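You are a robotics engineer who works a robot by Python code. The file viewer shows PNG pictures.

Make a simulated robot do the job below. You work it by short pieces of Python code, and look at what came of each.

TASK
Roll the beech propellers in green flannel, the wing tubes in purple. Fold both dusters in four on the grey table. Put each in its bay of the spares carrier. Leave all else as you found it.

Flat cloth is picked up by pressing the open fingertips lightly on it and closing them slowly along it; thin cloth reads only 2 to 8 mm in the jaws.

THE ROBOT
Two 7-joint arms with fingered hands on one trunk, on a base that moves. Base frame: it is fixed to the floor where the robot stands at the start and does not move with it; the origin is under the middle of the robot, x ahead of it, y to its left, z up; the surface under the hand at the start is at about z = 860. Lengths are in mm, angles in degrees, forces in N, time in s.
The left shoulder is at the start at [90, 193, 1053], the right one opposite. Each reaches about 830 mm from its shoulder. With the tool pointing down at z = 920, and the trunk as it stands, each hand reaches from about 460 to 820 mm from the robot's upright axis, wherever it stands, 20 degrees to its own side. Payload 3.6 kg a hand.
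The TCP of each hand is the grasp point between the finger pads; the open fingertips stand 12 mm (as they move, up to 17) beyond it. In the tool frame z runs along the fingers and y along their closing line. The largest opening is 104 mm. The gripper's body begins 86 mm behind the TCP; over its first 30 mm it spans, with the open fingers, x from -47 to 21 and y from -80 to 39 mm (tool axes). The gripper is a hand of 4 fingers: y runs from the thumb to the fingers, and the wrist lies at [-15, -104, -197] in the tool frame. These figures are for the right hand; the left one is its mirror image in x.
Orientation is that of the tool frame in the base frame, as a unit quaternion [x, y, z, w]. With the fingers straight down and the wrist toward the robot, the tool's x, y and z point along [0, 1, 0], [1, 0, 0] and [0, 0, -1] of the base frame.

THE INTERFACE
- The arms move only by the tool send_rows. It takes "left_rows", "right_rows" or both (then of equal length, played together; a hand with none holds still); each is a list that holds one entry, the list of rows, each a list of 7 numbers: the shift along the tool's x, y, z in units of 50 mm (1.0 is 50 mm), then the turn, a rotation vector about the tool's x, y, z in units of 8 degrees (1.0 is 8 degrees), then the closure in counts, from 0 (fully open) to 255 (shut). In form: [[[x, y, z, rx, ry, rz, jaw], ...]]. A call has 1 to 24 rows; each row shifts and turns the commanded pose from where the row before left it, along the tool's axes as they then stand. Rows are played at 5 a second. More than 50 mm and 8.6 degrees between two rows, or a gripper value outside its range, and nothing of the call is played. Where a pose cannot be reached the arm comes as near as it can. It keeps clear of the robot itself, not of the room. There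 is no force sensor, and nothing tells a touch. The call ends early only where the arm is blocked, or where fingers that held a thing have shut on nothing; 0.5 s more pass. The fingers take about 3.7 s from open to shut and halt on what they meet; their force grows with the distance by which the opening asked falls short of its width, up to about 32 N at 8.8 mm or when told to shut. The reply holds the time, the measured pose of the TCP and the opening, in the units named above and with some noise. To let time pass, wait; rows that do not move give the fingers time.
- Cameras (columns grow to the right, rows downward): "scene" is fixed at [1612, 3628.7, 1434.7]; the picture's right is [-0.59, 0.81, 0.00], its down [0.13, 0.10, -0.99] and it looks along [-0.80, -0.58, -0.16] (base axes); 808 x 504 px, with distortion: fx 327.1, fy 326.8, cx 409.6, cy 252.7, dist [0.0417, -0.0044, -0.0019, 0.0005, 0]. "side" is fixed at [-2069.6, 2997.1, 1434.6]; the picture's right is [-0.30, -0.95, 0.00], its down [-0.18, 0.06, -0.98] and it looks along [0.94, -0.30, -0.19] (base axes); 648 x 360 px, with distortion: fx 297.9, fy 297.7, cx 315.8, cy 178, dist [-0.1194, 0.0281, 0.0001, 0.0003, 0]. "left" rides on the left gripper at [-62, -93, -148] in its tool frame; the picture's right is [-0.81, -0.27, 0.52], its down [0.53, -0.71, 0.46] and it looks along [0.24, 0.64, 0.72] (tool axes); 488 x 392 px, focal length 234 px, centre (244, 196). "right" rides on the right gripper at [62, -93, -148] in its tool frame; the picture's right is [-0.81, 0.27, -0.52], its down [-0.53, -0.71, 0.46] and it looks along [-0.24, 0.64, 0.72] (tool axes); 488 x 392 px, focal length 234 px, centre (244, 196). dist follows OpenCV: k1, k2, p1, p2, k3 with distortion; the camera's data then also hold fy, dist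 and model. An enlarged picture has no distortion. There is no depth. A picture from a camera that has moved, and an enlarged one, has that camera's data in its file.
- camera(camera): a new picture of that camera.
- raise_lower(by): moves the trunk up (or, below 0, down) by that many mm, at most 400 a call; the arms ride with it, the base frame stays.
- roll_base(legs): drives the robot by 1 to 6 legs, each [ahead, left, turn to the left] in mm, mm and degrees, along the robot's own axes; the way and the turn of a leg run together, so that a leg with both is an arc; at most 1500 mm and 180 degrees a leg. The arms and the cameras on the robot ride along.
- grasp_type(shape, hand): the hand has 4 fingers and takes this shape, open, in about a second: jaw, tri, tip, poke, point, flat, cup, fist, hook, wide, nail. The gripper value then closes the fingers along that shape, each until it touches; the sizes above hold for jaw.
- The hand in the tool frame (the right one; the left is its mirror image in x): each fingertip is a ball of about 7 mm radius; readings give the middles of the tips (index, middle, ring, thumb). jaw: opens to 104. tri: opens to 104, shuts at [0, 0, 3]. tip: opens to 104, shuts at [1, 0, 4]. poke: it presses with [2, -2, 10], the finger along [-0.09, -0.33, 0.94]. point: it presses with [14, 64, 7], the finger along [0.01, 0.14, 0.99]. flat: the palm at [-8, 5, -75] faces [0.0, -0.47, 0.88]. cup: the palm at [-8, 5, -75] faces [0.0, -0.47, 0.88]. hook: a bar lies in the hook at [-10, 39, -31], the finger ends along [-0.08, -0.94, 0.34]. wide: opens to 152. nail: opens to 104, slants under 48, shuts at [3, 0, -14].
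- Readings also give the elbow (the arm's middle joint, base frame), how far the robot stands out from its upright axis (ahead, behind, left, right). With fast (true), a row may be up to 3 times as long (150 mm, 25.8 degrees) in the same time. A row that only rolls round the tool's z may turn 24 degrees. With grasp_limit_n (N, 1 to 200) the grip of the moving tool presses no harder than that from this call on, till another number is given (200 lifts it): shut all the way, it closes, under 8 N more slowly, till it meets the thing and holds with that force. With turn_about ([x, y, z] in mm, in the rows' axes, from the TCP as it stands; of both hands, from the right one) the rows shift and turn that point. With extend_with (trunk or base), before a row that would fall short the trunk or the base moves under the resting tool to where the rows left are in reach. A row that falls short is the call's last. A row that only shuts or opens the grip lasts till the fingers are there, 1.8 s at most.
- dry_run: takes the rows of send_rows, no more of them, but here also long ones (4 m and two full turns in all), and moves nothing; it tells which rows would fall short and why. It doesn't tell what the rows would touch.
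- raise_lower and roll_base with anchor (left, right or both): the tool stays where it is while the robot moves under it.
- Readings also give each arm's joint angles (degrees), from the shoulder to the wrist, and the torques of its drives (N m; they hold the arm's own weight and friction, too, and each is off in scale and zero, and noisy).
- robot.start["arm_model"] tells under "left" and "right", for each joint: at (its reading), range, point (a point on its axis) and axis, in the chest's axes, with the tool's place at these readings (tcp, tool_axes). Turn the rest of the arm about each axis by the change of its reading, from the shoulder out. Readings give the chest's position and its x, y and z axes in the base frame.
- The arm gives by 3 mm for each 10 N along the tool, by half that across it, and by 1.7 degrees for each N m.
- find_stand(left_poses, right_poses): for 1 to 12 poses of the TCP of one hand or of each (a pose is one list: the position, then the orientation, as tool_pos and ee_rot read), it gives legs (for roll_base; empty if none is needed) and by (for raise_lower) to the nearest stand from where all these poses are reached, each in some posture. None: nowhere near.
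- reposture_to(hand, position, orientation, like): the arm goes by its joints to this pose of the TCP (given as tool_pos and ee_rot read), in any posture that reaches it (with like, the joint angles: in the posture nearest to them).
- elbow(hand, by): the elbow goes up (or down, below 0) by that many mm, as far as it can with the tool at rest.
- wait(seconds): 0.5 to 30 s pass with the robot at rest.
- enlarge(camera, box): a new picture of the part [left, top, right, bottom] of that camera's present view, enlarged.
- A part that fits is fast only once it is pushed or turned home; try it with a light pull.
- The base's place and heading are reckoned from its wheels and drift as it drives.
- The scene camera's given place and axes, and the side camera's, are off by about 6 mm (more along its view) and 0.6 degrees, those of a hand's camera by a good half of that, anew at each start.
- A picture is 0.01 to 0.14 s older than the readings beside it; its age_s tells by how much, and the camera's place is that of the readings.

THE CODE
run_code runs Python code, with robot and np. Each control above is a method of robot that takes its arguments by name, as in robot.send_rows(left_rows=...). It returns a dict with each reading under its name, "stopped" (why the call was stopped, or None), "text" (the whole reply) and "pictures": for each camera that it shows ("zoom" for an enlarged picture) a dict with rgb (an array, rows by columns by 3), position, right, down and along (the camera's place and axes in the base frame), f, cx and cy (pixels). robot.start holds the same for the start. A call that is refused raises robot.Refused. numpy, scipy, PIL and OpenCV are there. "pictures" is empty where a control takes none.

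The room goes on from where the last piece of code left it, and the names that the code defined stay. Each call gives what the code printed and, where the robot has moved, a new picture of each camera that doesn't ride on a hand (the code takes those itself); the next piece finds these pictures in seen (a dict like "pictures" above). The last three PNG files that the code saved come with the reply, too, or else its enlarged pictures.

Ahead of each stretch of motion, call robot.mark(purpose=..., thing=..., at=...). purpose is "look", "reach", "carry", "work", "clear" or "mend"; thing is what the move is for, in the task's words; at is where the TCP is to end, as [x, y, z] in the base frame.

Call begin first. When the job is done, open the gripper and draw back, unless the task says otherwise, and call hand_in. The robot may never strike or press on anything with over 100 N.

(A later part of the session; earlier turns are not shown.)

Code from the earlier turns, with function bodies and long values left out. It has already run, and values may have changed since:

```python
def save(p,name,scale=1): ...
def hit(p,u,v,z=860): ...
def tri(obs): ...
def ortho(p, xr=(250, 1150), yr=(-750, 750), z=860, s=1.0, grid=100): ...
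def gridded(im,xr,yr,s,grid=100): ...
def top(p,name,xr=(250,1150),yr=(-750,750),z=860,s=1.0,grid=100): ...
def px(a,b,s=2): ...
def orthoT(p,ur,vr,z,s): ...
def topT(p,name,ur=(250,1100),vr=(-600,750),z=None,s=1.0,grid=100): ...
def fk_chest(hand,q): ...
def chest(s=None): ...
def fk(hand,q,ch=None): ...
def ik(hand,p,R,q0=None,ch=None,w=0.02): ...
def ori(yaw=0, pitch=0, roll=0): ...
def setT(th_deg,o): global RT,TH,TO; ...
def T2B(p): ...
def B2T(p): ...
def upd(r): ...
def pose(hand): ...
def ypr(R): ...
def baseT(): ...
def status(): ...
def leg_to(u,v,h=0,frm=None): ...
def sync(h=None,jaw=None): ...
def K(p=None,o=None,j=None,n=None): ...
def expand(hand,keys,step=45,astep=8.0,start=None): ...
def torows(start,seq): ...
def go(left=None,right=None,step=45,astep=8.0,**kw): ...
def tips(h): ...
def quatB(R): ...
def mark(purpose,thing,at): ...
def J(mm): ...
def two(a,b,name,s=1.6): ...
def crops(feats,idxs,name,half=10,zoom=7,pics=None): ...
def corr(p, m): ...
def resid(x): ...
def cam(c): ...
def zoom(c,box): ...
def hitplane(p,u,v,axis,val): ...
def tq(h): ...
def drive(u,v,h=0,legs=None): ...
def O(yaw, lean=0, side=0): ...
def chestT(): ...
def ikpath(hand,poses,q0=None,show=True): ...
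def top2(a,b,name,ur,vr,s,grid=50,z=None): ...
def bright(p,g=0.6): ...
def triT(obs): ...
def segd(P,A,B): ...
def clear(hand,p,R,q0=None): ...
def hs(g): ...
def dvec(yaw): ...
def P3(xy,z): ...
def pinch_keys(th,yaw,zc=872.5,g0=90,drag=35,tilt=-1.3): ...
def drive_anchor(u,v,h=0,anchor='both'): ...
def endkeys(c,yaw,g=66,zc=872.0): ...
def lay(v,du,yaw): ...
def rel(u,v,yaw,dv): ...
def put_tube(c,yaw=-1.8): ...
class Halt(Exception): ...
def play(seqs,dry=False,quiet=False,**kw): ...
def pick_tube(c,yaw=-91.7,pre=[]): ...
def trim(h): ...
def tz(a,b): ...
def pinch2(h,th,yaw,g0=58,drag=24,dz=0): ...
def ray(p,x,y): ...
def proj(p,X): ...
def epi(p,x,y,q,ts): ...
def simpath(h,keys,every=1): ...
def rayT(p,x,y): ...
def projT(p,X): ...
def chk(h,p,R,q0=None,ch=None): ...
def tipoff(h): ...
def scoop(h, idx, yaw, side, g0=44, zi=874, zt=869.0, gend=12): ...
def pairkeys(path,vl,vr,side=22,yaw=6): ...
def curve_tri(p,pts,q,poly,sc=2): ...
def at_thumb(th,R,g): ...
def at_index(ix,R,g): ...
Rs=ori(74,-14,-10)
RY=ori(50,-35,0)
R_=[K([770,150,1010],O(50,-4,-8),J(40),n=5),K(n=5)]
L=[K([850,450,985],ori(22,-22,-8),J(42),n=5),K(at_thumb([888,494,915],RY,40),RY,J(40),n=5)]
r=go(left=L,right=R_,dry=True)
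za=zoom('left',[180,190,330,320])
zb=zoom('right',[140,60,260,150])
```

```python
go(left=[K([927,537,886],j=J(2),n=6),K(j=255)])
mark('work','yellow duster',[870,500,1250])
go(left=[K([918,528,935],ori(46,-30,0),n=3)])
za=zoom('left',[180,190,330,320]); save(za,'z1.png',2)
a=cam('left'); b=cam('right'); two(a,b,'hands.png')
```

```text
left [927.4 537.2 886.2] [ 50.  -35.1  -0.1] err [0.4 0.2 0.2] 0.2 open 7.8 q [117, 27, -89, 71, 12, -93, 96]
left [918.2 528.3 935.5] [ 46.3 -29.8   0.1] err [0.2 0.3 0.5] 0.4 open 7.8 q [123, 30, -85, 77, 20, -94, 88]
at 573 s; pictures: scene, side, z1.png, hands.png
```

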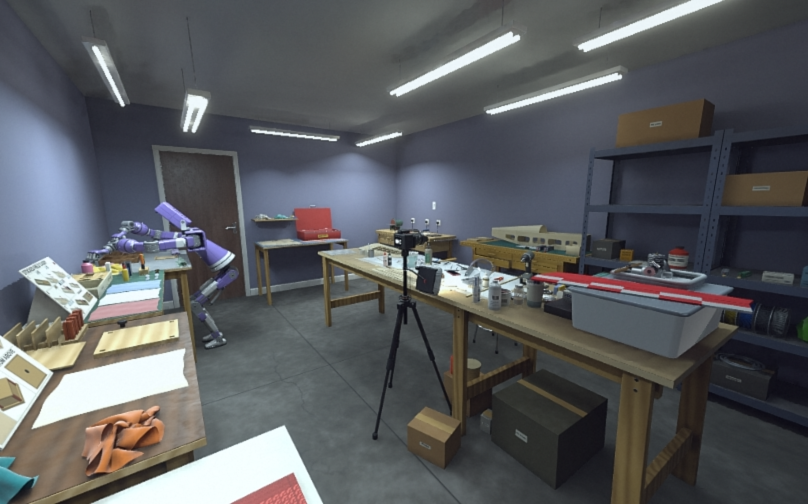

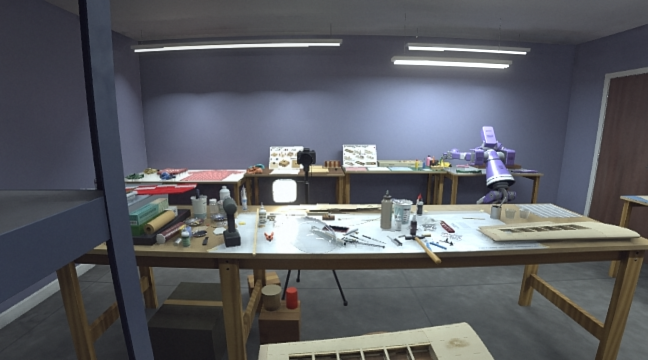

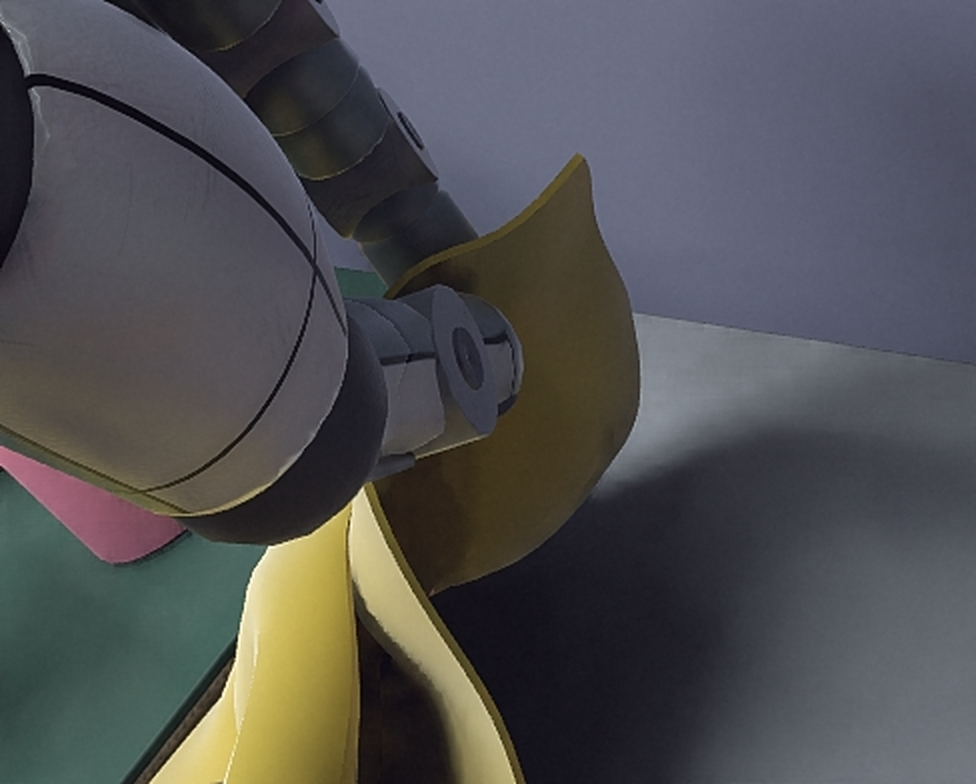

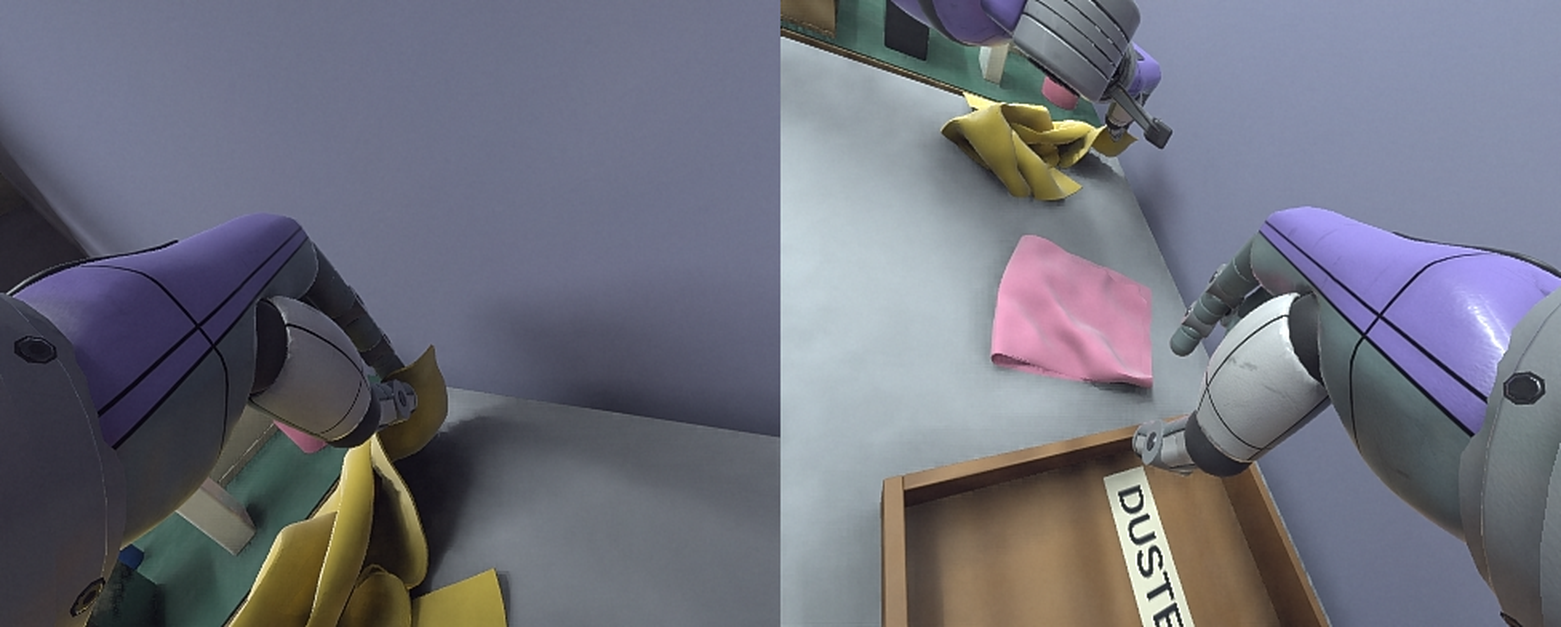

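```python
L=[K([885,520,1080],O(25,-24,14),n=4),K([840,490,1200],O(10,-22,32),n=4),K([790,440,1285],O(0,-20,42),n=4)]
q=simpath('left',L,2)
r=go(left=L,dry=True)
if 'every row' in r['text']:
    go(left=L)
    status()
    a=cam('left'); b=cam('right'); two(a,b,'hands.png')
    zc=zoom('scene',[90,205,145,275]); save(zc,'z1.png',1.3)
    zs=zoom('side',[430,122,490,172]); save(zs,'z3.png',1.5)
```

```text
0 [911. 526. 964.] [124.  36. -81.  84.  25. -90.  85.] 0.0 0.0
2 [ 898.  523. 1022.] [127.  44. -73.  89.  38. -81.  77.] 0.0 0.0
4 [ 885.  520. 1080.] [130.  49. -65.  87.  55. -73.  65.] 0.0 0.0
6 [ 862.  505. 1140.] [133.  50. -59.  85.  68. -72.  55.] 0.0 0.0
8 [ 840.  490. 1200.] [136.  48. -53.  78.  79. -73.  45.] 0.0 0.0
10 [ 815.  465. 1242.] [139.  47. -50.  78.  84. -75.  44.] 0.0 0.0
12 [ 790.  440. 1285.] [142.  44. -48.  76.  89. -76.  44.] 0.0 0.0
every row is in reach
left fingertips at the last pose, as now bent (base frame): [[892.0, 177.0, 1287.0], [885.0, 230.0, 1321.0], [889.0, 246.0, 1314.0], [880.0, 183.0, 1282.0]]
left [ 789.3  440.  1285.6] [  0.1 -20.  -42.4] err [-0.7  0.   0.6] 0.3 open 7.8 q [142, 44, -48, 76, 89, -75, 44]
t 575.8 stopped None base [182.1 263.2   0. ] chest [ 258.  265. 1064.]
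left [ 789.3  440.  1285.6] [  0.1 -20.  -42.4] open 7.8 tip q [142, 44, -48, 76, 89, -75, 44] elb [ 495.  661. 1141.]
right [ 769.8  150.  1009.6] [50.1 -8.5  2.1] open 38.9 tip q [125, 47, -64, 94, 96, -70, -2] elb [ 506. -138. 1064.]
at 577 s; pictures: scene, side, hands.png, z1.png, z3.png
```

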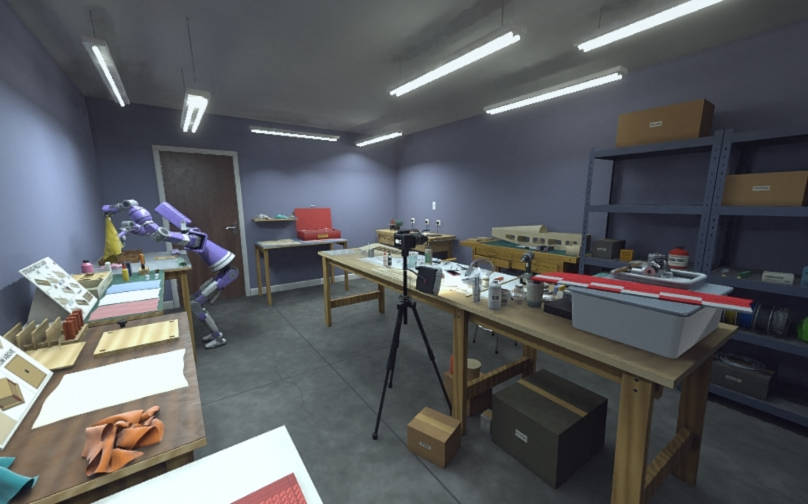

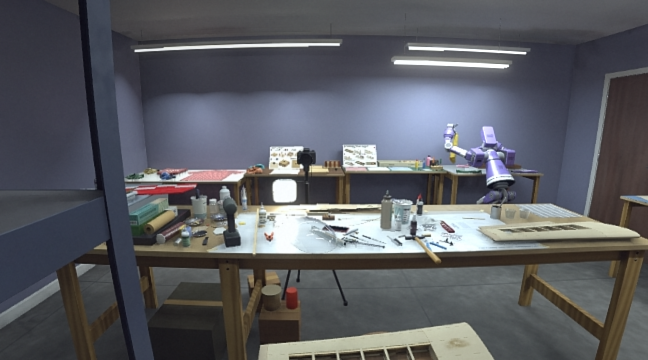

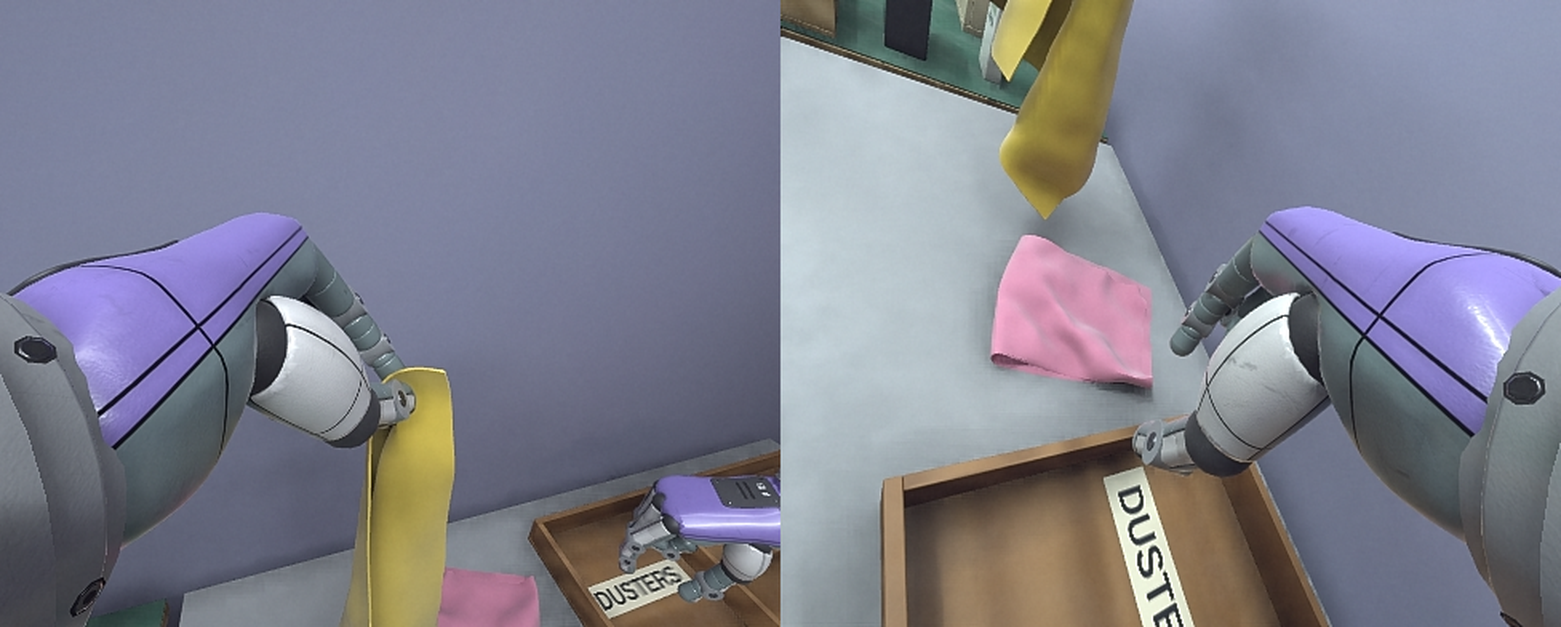

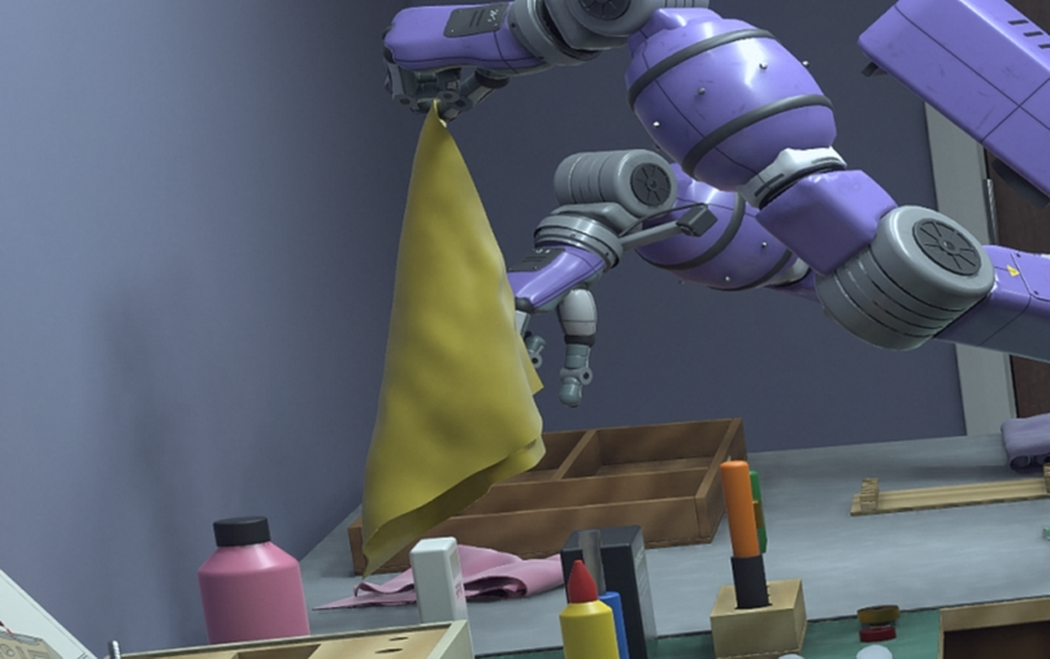

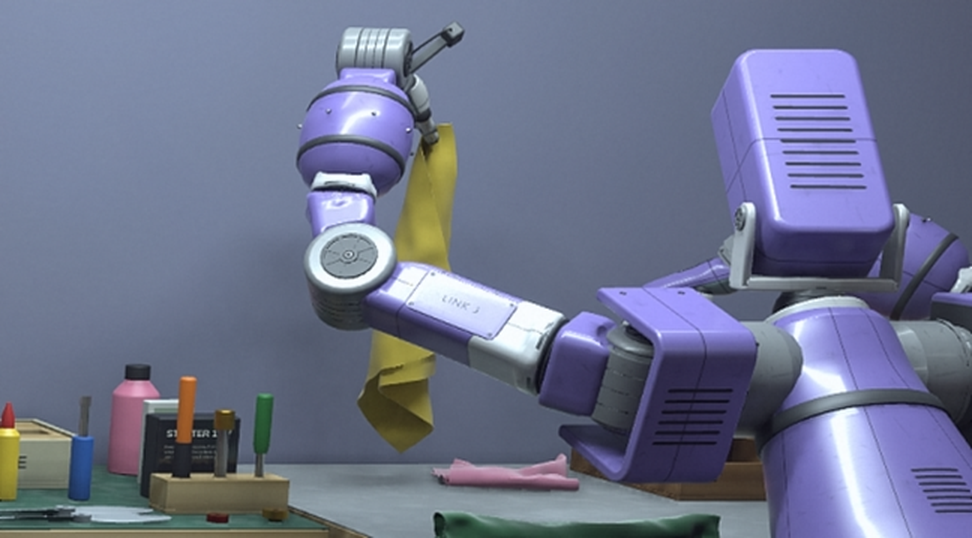

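```python
mark('reach','yellow duster',[690,330,1020])
drive(85,266,0)
R_=[K([680,215,1075],ori(20,-5,58),J(40),n=8)]
L=[K([690,400,1285],O(0,-20,42),n=8)]
simpath('right',R_,3)
r=go(left=L,right=R_,dry=True)
if 'every row' in r['text']:
    go(left=L,right=R_)
    a=cam('left'); b=cam('right'); two(a,b,'hands.png')
    zc=zoom('scene',[105,205,160,275]); save(zc,'z1.png',1.3)
    zs=zoom('side',[435,122,495,172]); save(zs,'z3.png',1.5)
```

```text
t 578.8 stopped None base [8.710e+01 2.696e+02 2.000e-01] chest [ 161.  267. 1064.]
left [ 693.3  443.1 1285.8] [  0.1 -20.2 -42.1] open 7.8 tip q [143, 44, -48, 76, 89, -75, 43] elb [ 399.  663. 1142.]
right [ 673.2  152.7 1009.9] [50.1 -8.5  2.1] open 38.9 tip q [125, 47, -64, 94, 96, -70, -2] elb [ 410. -136. 1064.]
0 [ 674.  161. 1018.] [124.  46. -63.  92.  99. -69.   2.] 0.0 0.0
3 [ 677.  184. 1042.] [122.  45. -60.  87. 107. -66.  14.] 0.0 0.0
6 [ 679.  207. 1067.] [118.  45. -58.  87. 113. -58.  29.] 0.0 0.0
every row is in reach
left fingertips at the last pose, as now bent (base frame): [[786.0, 169.0, 1286.0], [779.0, 221.0, 1320.0], [783.0, 237.0, 1313.0], [774.0, 174.0, 1281.0]]
right fingertips at the last pose, as now bent (base frame): [[741.0, 5.0, 1075.0], [710.0, -45.0, 1092.0], [709.0, -60.0, 1082.0], [686.0, 1.0, 1071.0]]
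left [ 690.2  400.4 1284.2] [  0.  -20.1 -42. ] err [ 0.2  0.4 -0.8] 0.1 open 7.8 q [143, 42, -50, 80, 86, -74, 50]
right [ 680.3  214.3 1074.4] [19.9 -4.9 57.9] err [ 0.3 -0.7 -0.6] 0.2 open 38.9 q [117, 45, -57, 88, 114, -55, 35]
at 583 s; pictures: scene, side, hands.png, z1.png, z3.png
```

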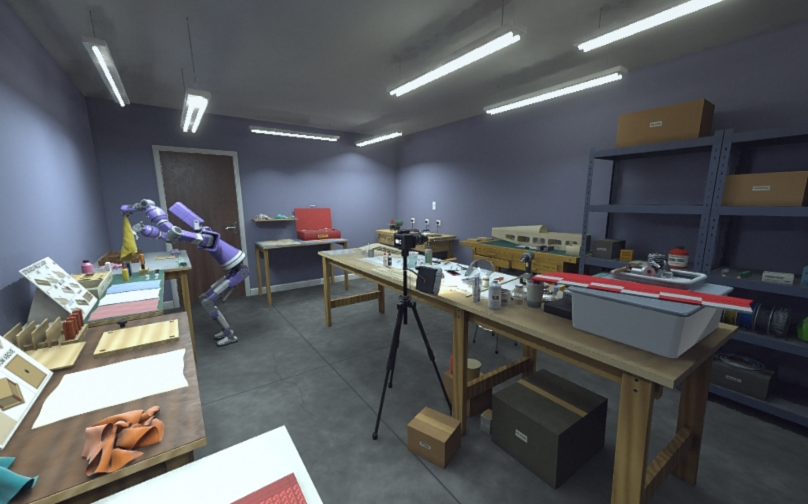

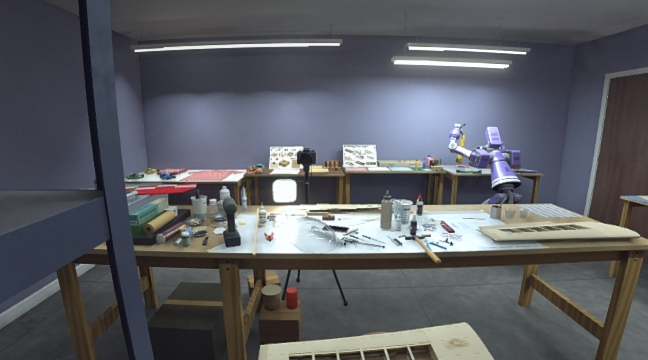

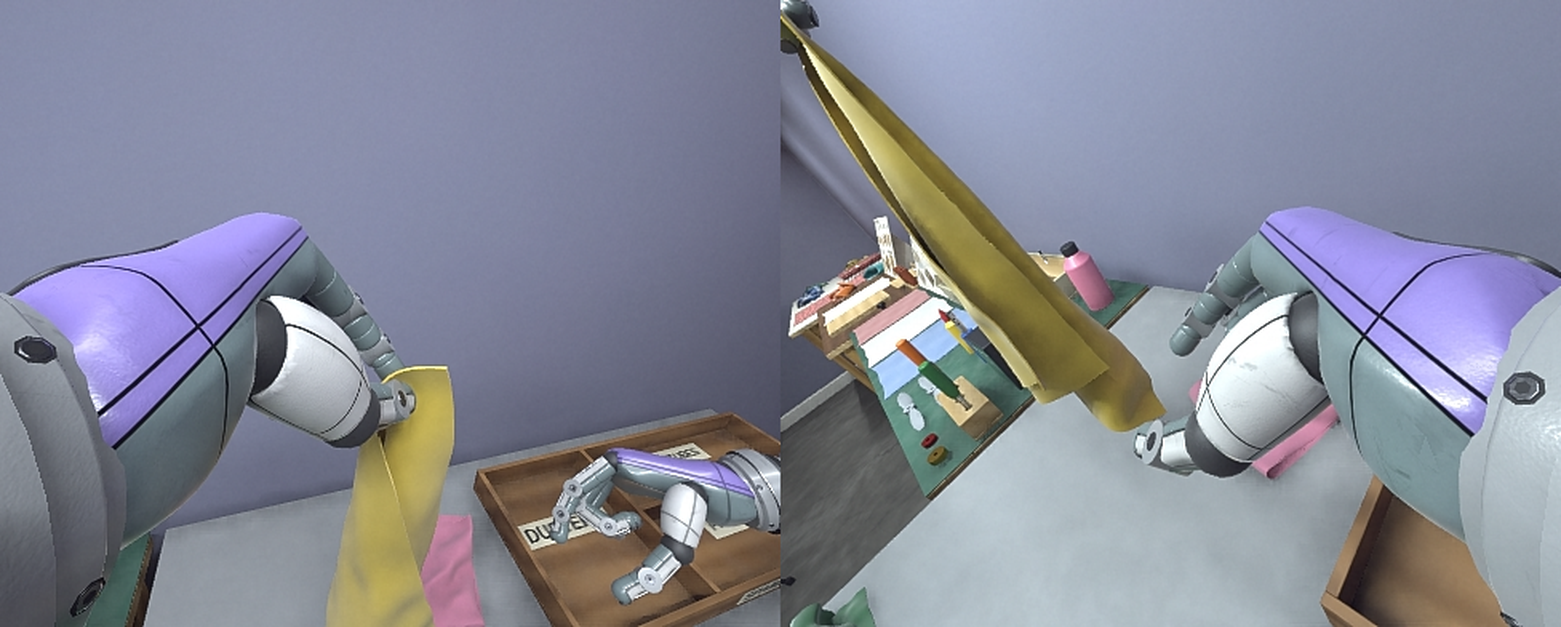

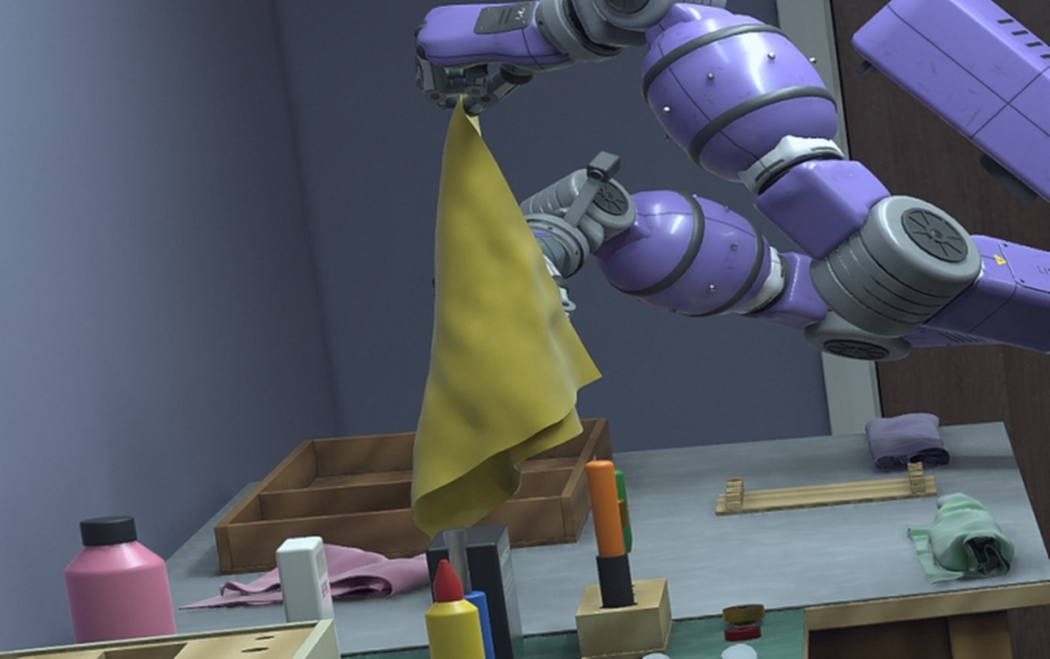

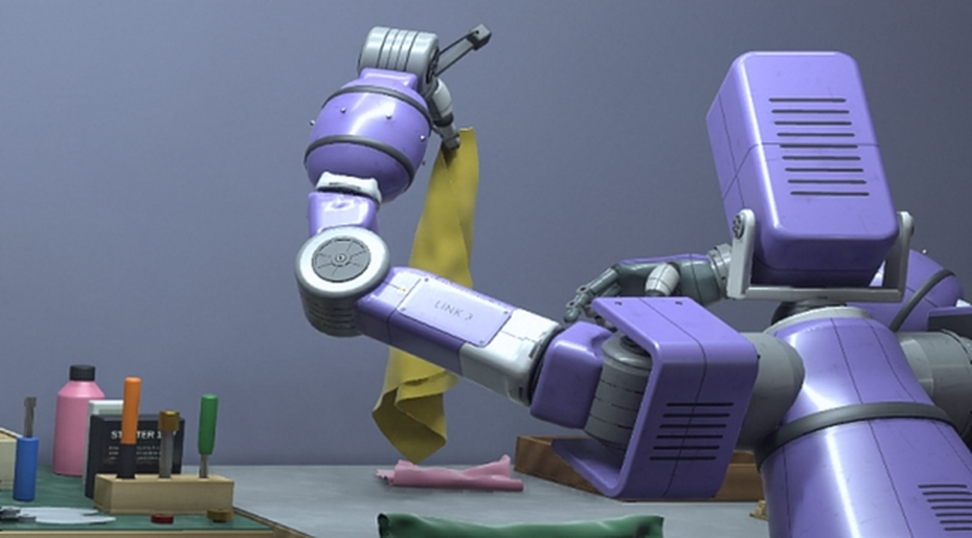

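```python
zb=zoom('right',[95,140,255,285]); save(zb,'z1.png',2)
zs=zoom('side',[452,150,472,168]); save(zs,'z2.png',1.5)
zc=zoom('scene',[120,238,142,262]); save(zc,'z3.png',1.3)
```

```text
at 587 s; pictures: z1.png, z2.png, z3.png
```

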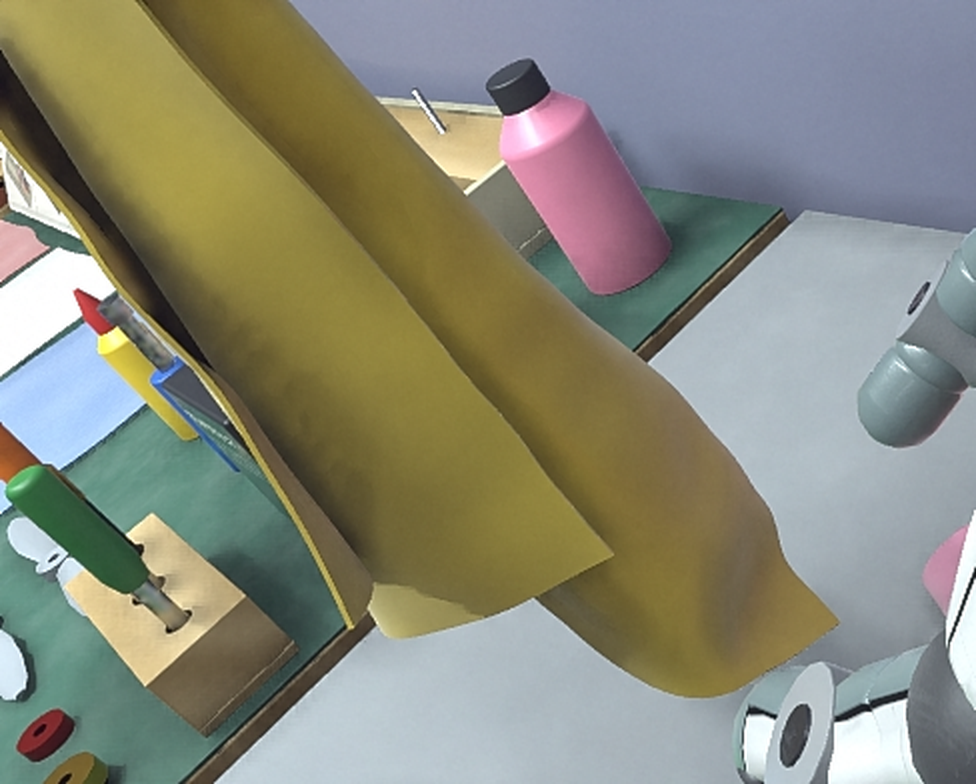

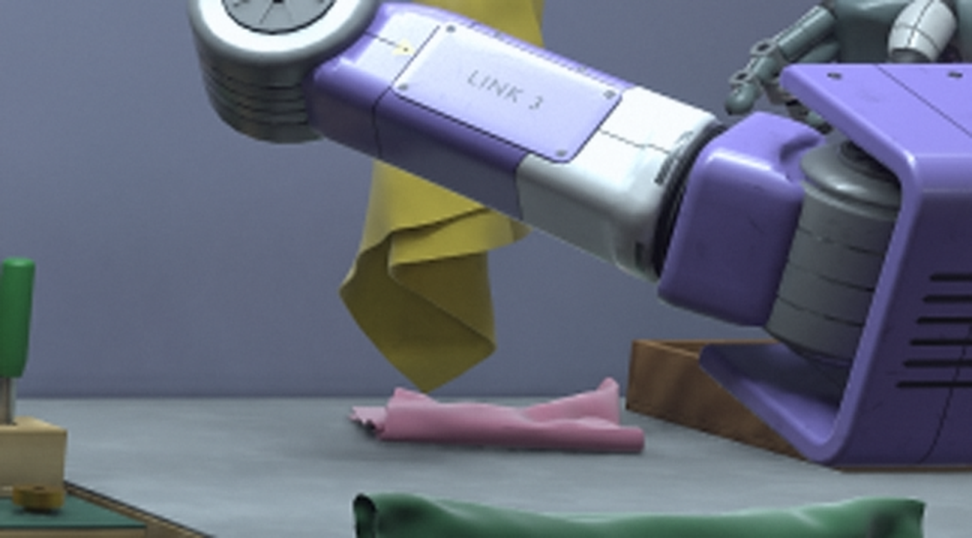

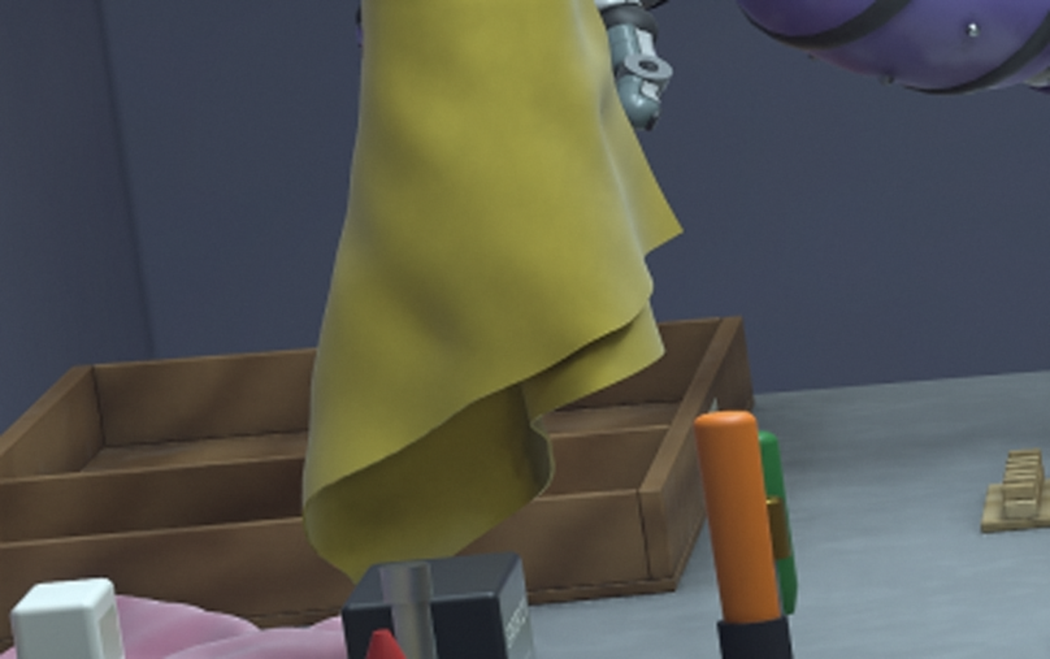

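```python
tr=tips('right'); print('index side',projT(zs,tr[0])*1.5,'thumb scene',projT(zc,tr[3])*1.3)
Lp=pose('left')[0]
for nm,pt in [('P',(612,553)),('Q',(350,628)),('D',(838,622)),('Pfold',(390,637)),('Phem',(500,410))]:
    o,d_=rayT(zb,pt[0]/2,pt[1]/2); print(nm)
    for t in range(280,461,20):
        X=o+t*d_; print('  ',t,X.round(),round(np.linalg.norm(X-Lp)),(projT(zs,X)*1.5).round(),(projT(zc,X)*1.3).round())
```

```text
index side [800.15878615 128.22964634] thumb scene [584.76122626 106.93336115]
P
   280 [ 680.  311. 1032.] 268 [673. 205.] [498. 232.]
   300 [ 685.  326. 1020.] 274 [640. 224.] [484. 266.]
   320 [ 690.  342. 1009.] 282 [608. 243.] [470. 300.]
   340 [695. 357. 997.] 290 [575. 262.] [456. 335.]
   360 [699. 373. 985.] 300 [543. 280.] [442. 370.]
   380 [704. 388. 974.] 311 [511. 299.] [428. 405.]
   400 [709. 404. 962.] 323 [479. 318.] [414. 441.]
   420 [713. 419. 950.] 335 [447. 336.] [399. 477.]
   440 [718. 435. 938.] 349 [415. 354.] [385. 513.]
   460 [723. 450. 927.] 362 [384. 373.] [370. 550.]
Q
   280 [ 636.  332. 1051.] 249 [680. 180.] [629. 181.]
   300 [ 638.  349. 1041.] 254 [647. 198.] [625. 212.]
   320 [ 639.  366. 1031.] 261 [614. 215.] [622. 242.]
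   340 [ 641.  383. 1020.] 269 [582. 233.] [618. 273.]
   360 [ 642.  400. 1010.] 278 [550. 250.] [614. 304.]
   380 [ 644.  418. 1000.] 289 [517. 267.] [610. 335.]
   400 [645. 435. 990.] 300 [485. 285.] [607. 367.]
   420 [647. 452. 979.] 312 [453. 302.] [603. 398.]
   440 [648. 469. 969.] 325 [421. 319.] [599. 431.]
   460 [650. 486. 959.] 339 [388. 336.] [595. 463.]
D
   280 [ 700.  276. 1001.] 309 [709. 253.] [453. 300.]
   300 [706. 289. 987.] 318 [679. 276.] [436. 339.]
   320 [712. 302. 973.] 327 [650. 298.] [419. 379.]
   340 [718. 315. 959.] 337 [620. 319.] [402. 418.]
   360 [724. 328. 946.] 348 [591. 341.] [385. 458.]
   380 [730. 341. 932.] 360 [561. 363.] [367. 499.]
   400 [736. 354. 918.] 372 [532. 385.] [349. 539.]
   420 [742. 367. 904.] 385 [503. 406.] [332. 580.]
   440 [748. 380. 890.] 399 [474. 427.] [314. 622.]
   460 [754. 393. 876.] 413 [446. 449.] [295. 664.]
Pfold
   280 [ 640.  328. 1046.] 254 [682. 189.] [620. 195.]
   300 [ 642.  345. 1035.] 260 [649. 208.] [615. 226.]
   320 [ 643.  362. 1024.] 267 [617. 226.] [611. 258.]
   340 [ 645.  379. 1014.] 275 [585. 244.] [606. 289.]
   360 [ 647.  395. 1003.] 285 [553. 262.] [602. 321.]
   380 [649. 412. 992.] 295 [521. 280.] [597. 354.]
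   400 [650. 429. 981.] 307 [489. 297.] [593. 386.]
   420 [652. 446. 971.] 319 [457. 315.] [588. 419.]
   440 [654. 463. 960.] 332 [425. 333.] [584. 452.]
   460 [656. 479. 949.] 346 [393. 351.] [579. 486.]
Phem
   280 [ 686.  330. 1065.] 230 [640. 148.] [466. 158.]
   300 [ 691.  347. 1055.] 235 [605. 163.] [450. 187.]
   320 [ 696.  364. 1046.] 241 [570. 178.] [433. 216.]
   340 [ 701.  381. 1037.] 248 [536. 193.] [417. 245.]
   360 [ 706.  398. 1027.] 257 [501. 208.] [400. 275.]
   380 [ 711.  415. 1018.] 267 [467. 223.] [383. 304.]
   400 [ 716.  432. 1009.] 279 [433. 238.] [366. 335.]
   420 [721. 449. 999.] 291 [399. 252.] [348. 365.]
   440 [727. 466. 990.] 304 [365. 267.] [331. 396.]
   460 [732. 483. 981.] 317 [331. 281.] [313. 428.]
at 587 s; pictures: none, as the robot has not moved
```

```python
za=zoom('left',[185,290,315,392]); save(za,'z1.png',2)
zb=zoom('right',[40,60,260,285]); save(zb,'z2.png',2)
```

```text
at 587 s; pictures: z1.png, z2.png
```

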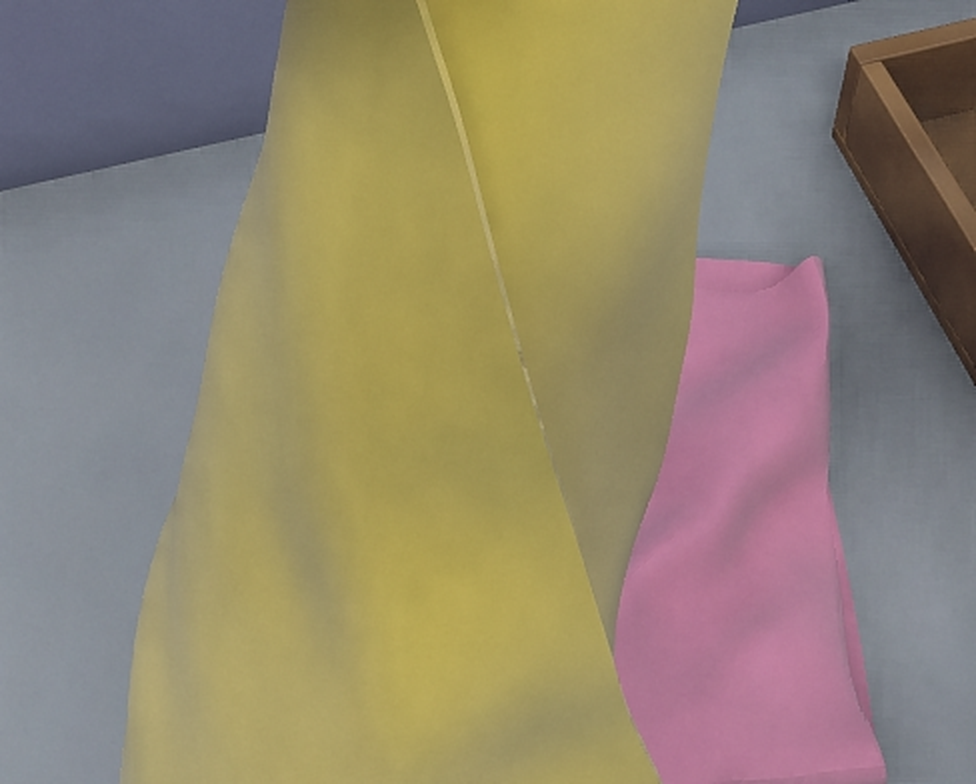

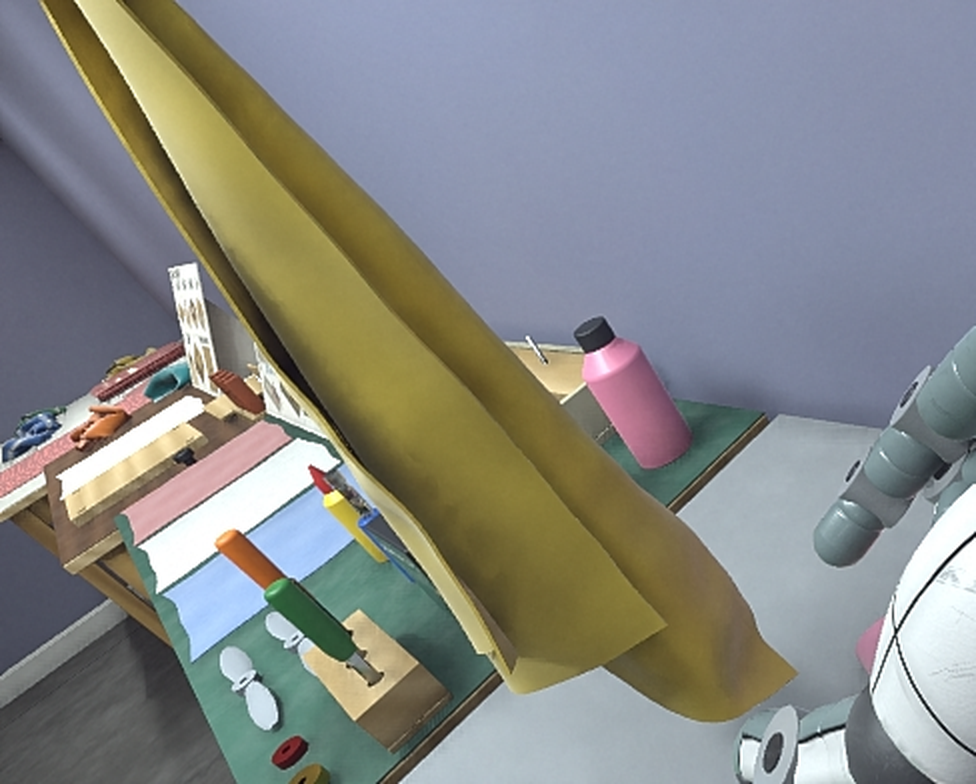

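```python
curve_tri(za,[(735,5),(705,180),(690,340),(660,480),(625,590),(615,660)],zb,[(120,0),(165,55),(250,150),(340,255),(450,370),(500,430),(570,510),(665,627)])
for nm,pt in [('P',(665,627)),('Pfold',(520,690)),('Pmid',(600,668))]:
    o,d_=rayT(zb,pt[0]/2,pt[1]/2); print(nm,[( t,(o+t*d_).round().tolist()) for t in (300,320,340,360)])
```

```text
(735, 5) (array([ 686.7,  362.8, 1226.1]), array([0., 0.])) 172 63
(705, 180) (array([ 688.7,  361.7, 1192.2]), array([0.2, 0.2])) 280 185
(690, 340) (array([ 690.7,  358.4, 1155.2]), array([0.1, 0.1])) 381 298
(660, 480) (array([ 694.2,  357.2, 1116.1]), array([0., 0.])) 473 398
(625, 590) (array([ 696.4,  358.9, 1084.3]), array([0.1, 0.1])) 532 467
(615, 660) (array([ 697.7,  357.7, 1060.5]), array([0., 0.])) 574 515
P [(300, [689.0, 325.0, 1020.0]), (320, [694.0, 340.0, 1009.0]), (340, [699.0, 356.0, 997.0]), (360, [704.0, 371.0, 985.0])]
Pfold [(300, [643.0, 344.0, 1033.0]), (320, [645.0, 361.0, 1022.0]), (340, [647.0, 377.0, 1012.0]), (360, [649.0, 394.0, 1001.0])]
Pmid [(300, [665.0, 333.0, 1023.0]), (320, [668.0, 349.0, 1011.0]), (340, [672.0, 365.0, 1000.0]), (360, [675.0, 381.0, 988.0])]
at 587 s; pictures: none, as the robot has not moved
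```

```python
RR=ori(34,0,72); tg=np.array([686,366,1018.])
R_=[K(tg-55*RR[:,2],RR,J(28),n=4)]
simpath('right',R_+[K(tg,n=2)],1)
go(right=R_)
zb=zoom('right',[110,165,270,295]); save(zb,'z1.png',2)
za=zoom('left',[185,290,315,392]); save(za,'z2.png',2)
```

```text
0 [ 689.  242. 1065.] [115.  39. -57.  82. 117. -56.  31.] 0.0 0.0
1 [ 698.  269. 1055.] [114.  33. -56.  74. 120. -58.  27.] 0.0 0.0
2 [ 706.  296. 1045.] [113.  26. -56.  66. 123. -61.  22.] 0.0 0.0
3 [ 715.  323. 1035.] [113.  19. -55.  55. 126. -65.  17.] 0.0 0.0
4 [ 701.  344. 1026.] [111.  19. -56.  61. 124. -61.  20.] 0.0 0.0
5 [ 686.  366. 1018.] [110.  19. -57.  66. 123. -56.  22.] 0.0 0.0
right [ 715.5  322.2 1035.2] [34.2  0.2 72.1] err [ 0.3 -0.5  0.2] 0.3 open 27.0 q [113, 18, -53, 54, 125, -66, 17]
at 589 s; pictures: scene, side, z1.png, z2.png
```

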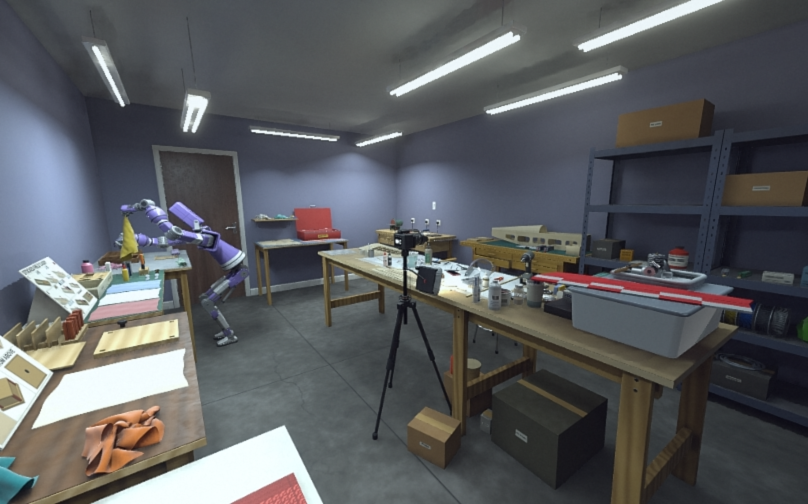

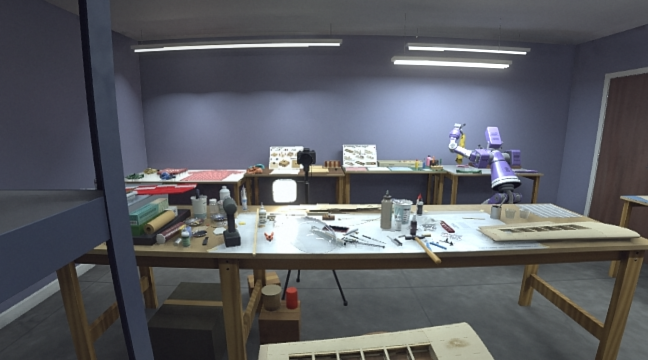

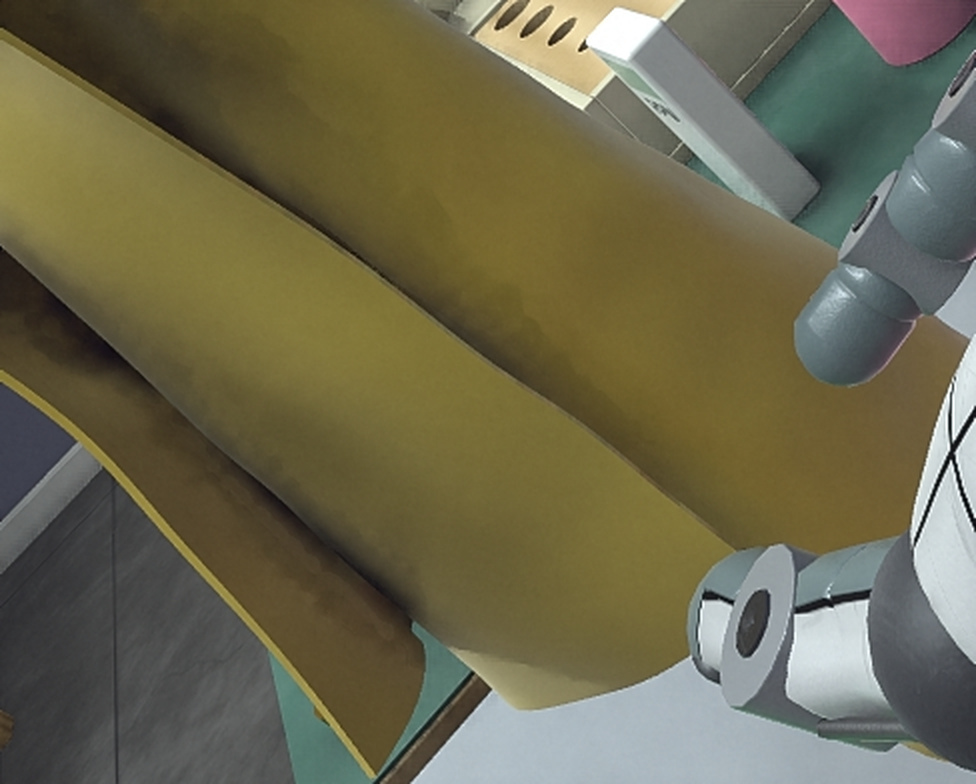

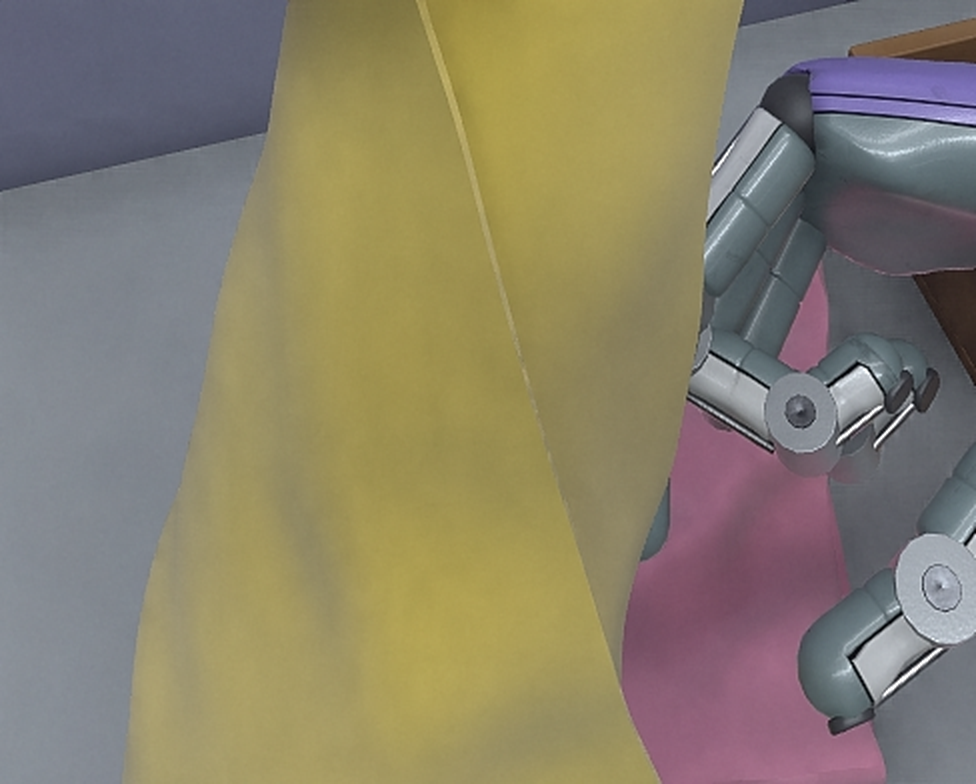

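```python
curve_tri(za,[(667,480),(633,590),(622,660)],zb,[(0,30),(310,228),(480,355),(590,430),(730,545)])
print('P proj',projT(zb,[699,357,997])*2)
go(right=[K(tg+np.array([1,0,-1]),RR,J(26),n=3)])
print(tips('right')[[0,3]].round(1))
zb=zoom('right',[150,175,310,305]); save(zb,'z1.png',2)
```

```text
(667, 480) (array([ 693.2,  356.3, 1117. ]), array([0.1, 0.1])) 129 112
(633, 590) (array([ 696.1,  357.3, 1083.5]), array([0., 0.])) 360 265
(622, 660) (array([ 697.1,  356.5, 1061. ]), array([0., 0.])) 489 361
P proj [785.42300431 586.11896547]
right [ 687.1  366.3 1017. ] [34.1  0.2 72.1] err [0.1 0.3 0. ] 0.2 open 26.1 q [110, 19, -57, 66, 123, -57, 22]
[[ 701.6  380.3 1015.4]
 [ 667.7  357.3 1015.7]]
at 590 s; pictures: scene, side, z1.png
```

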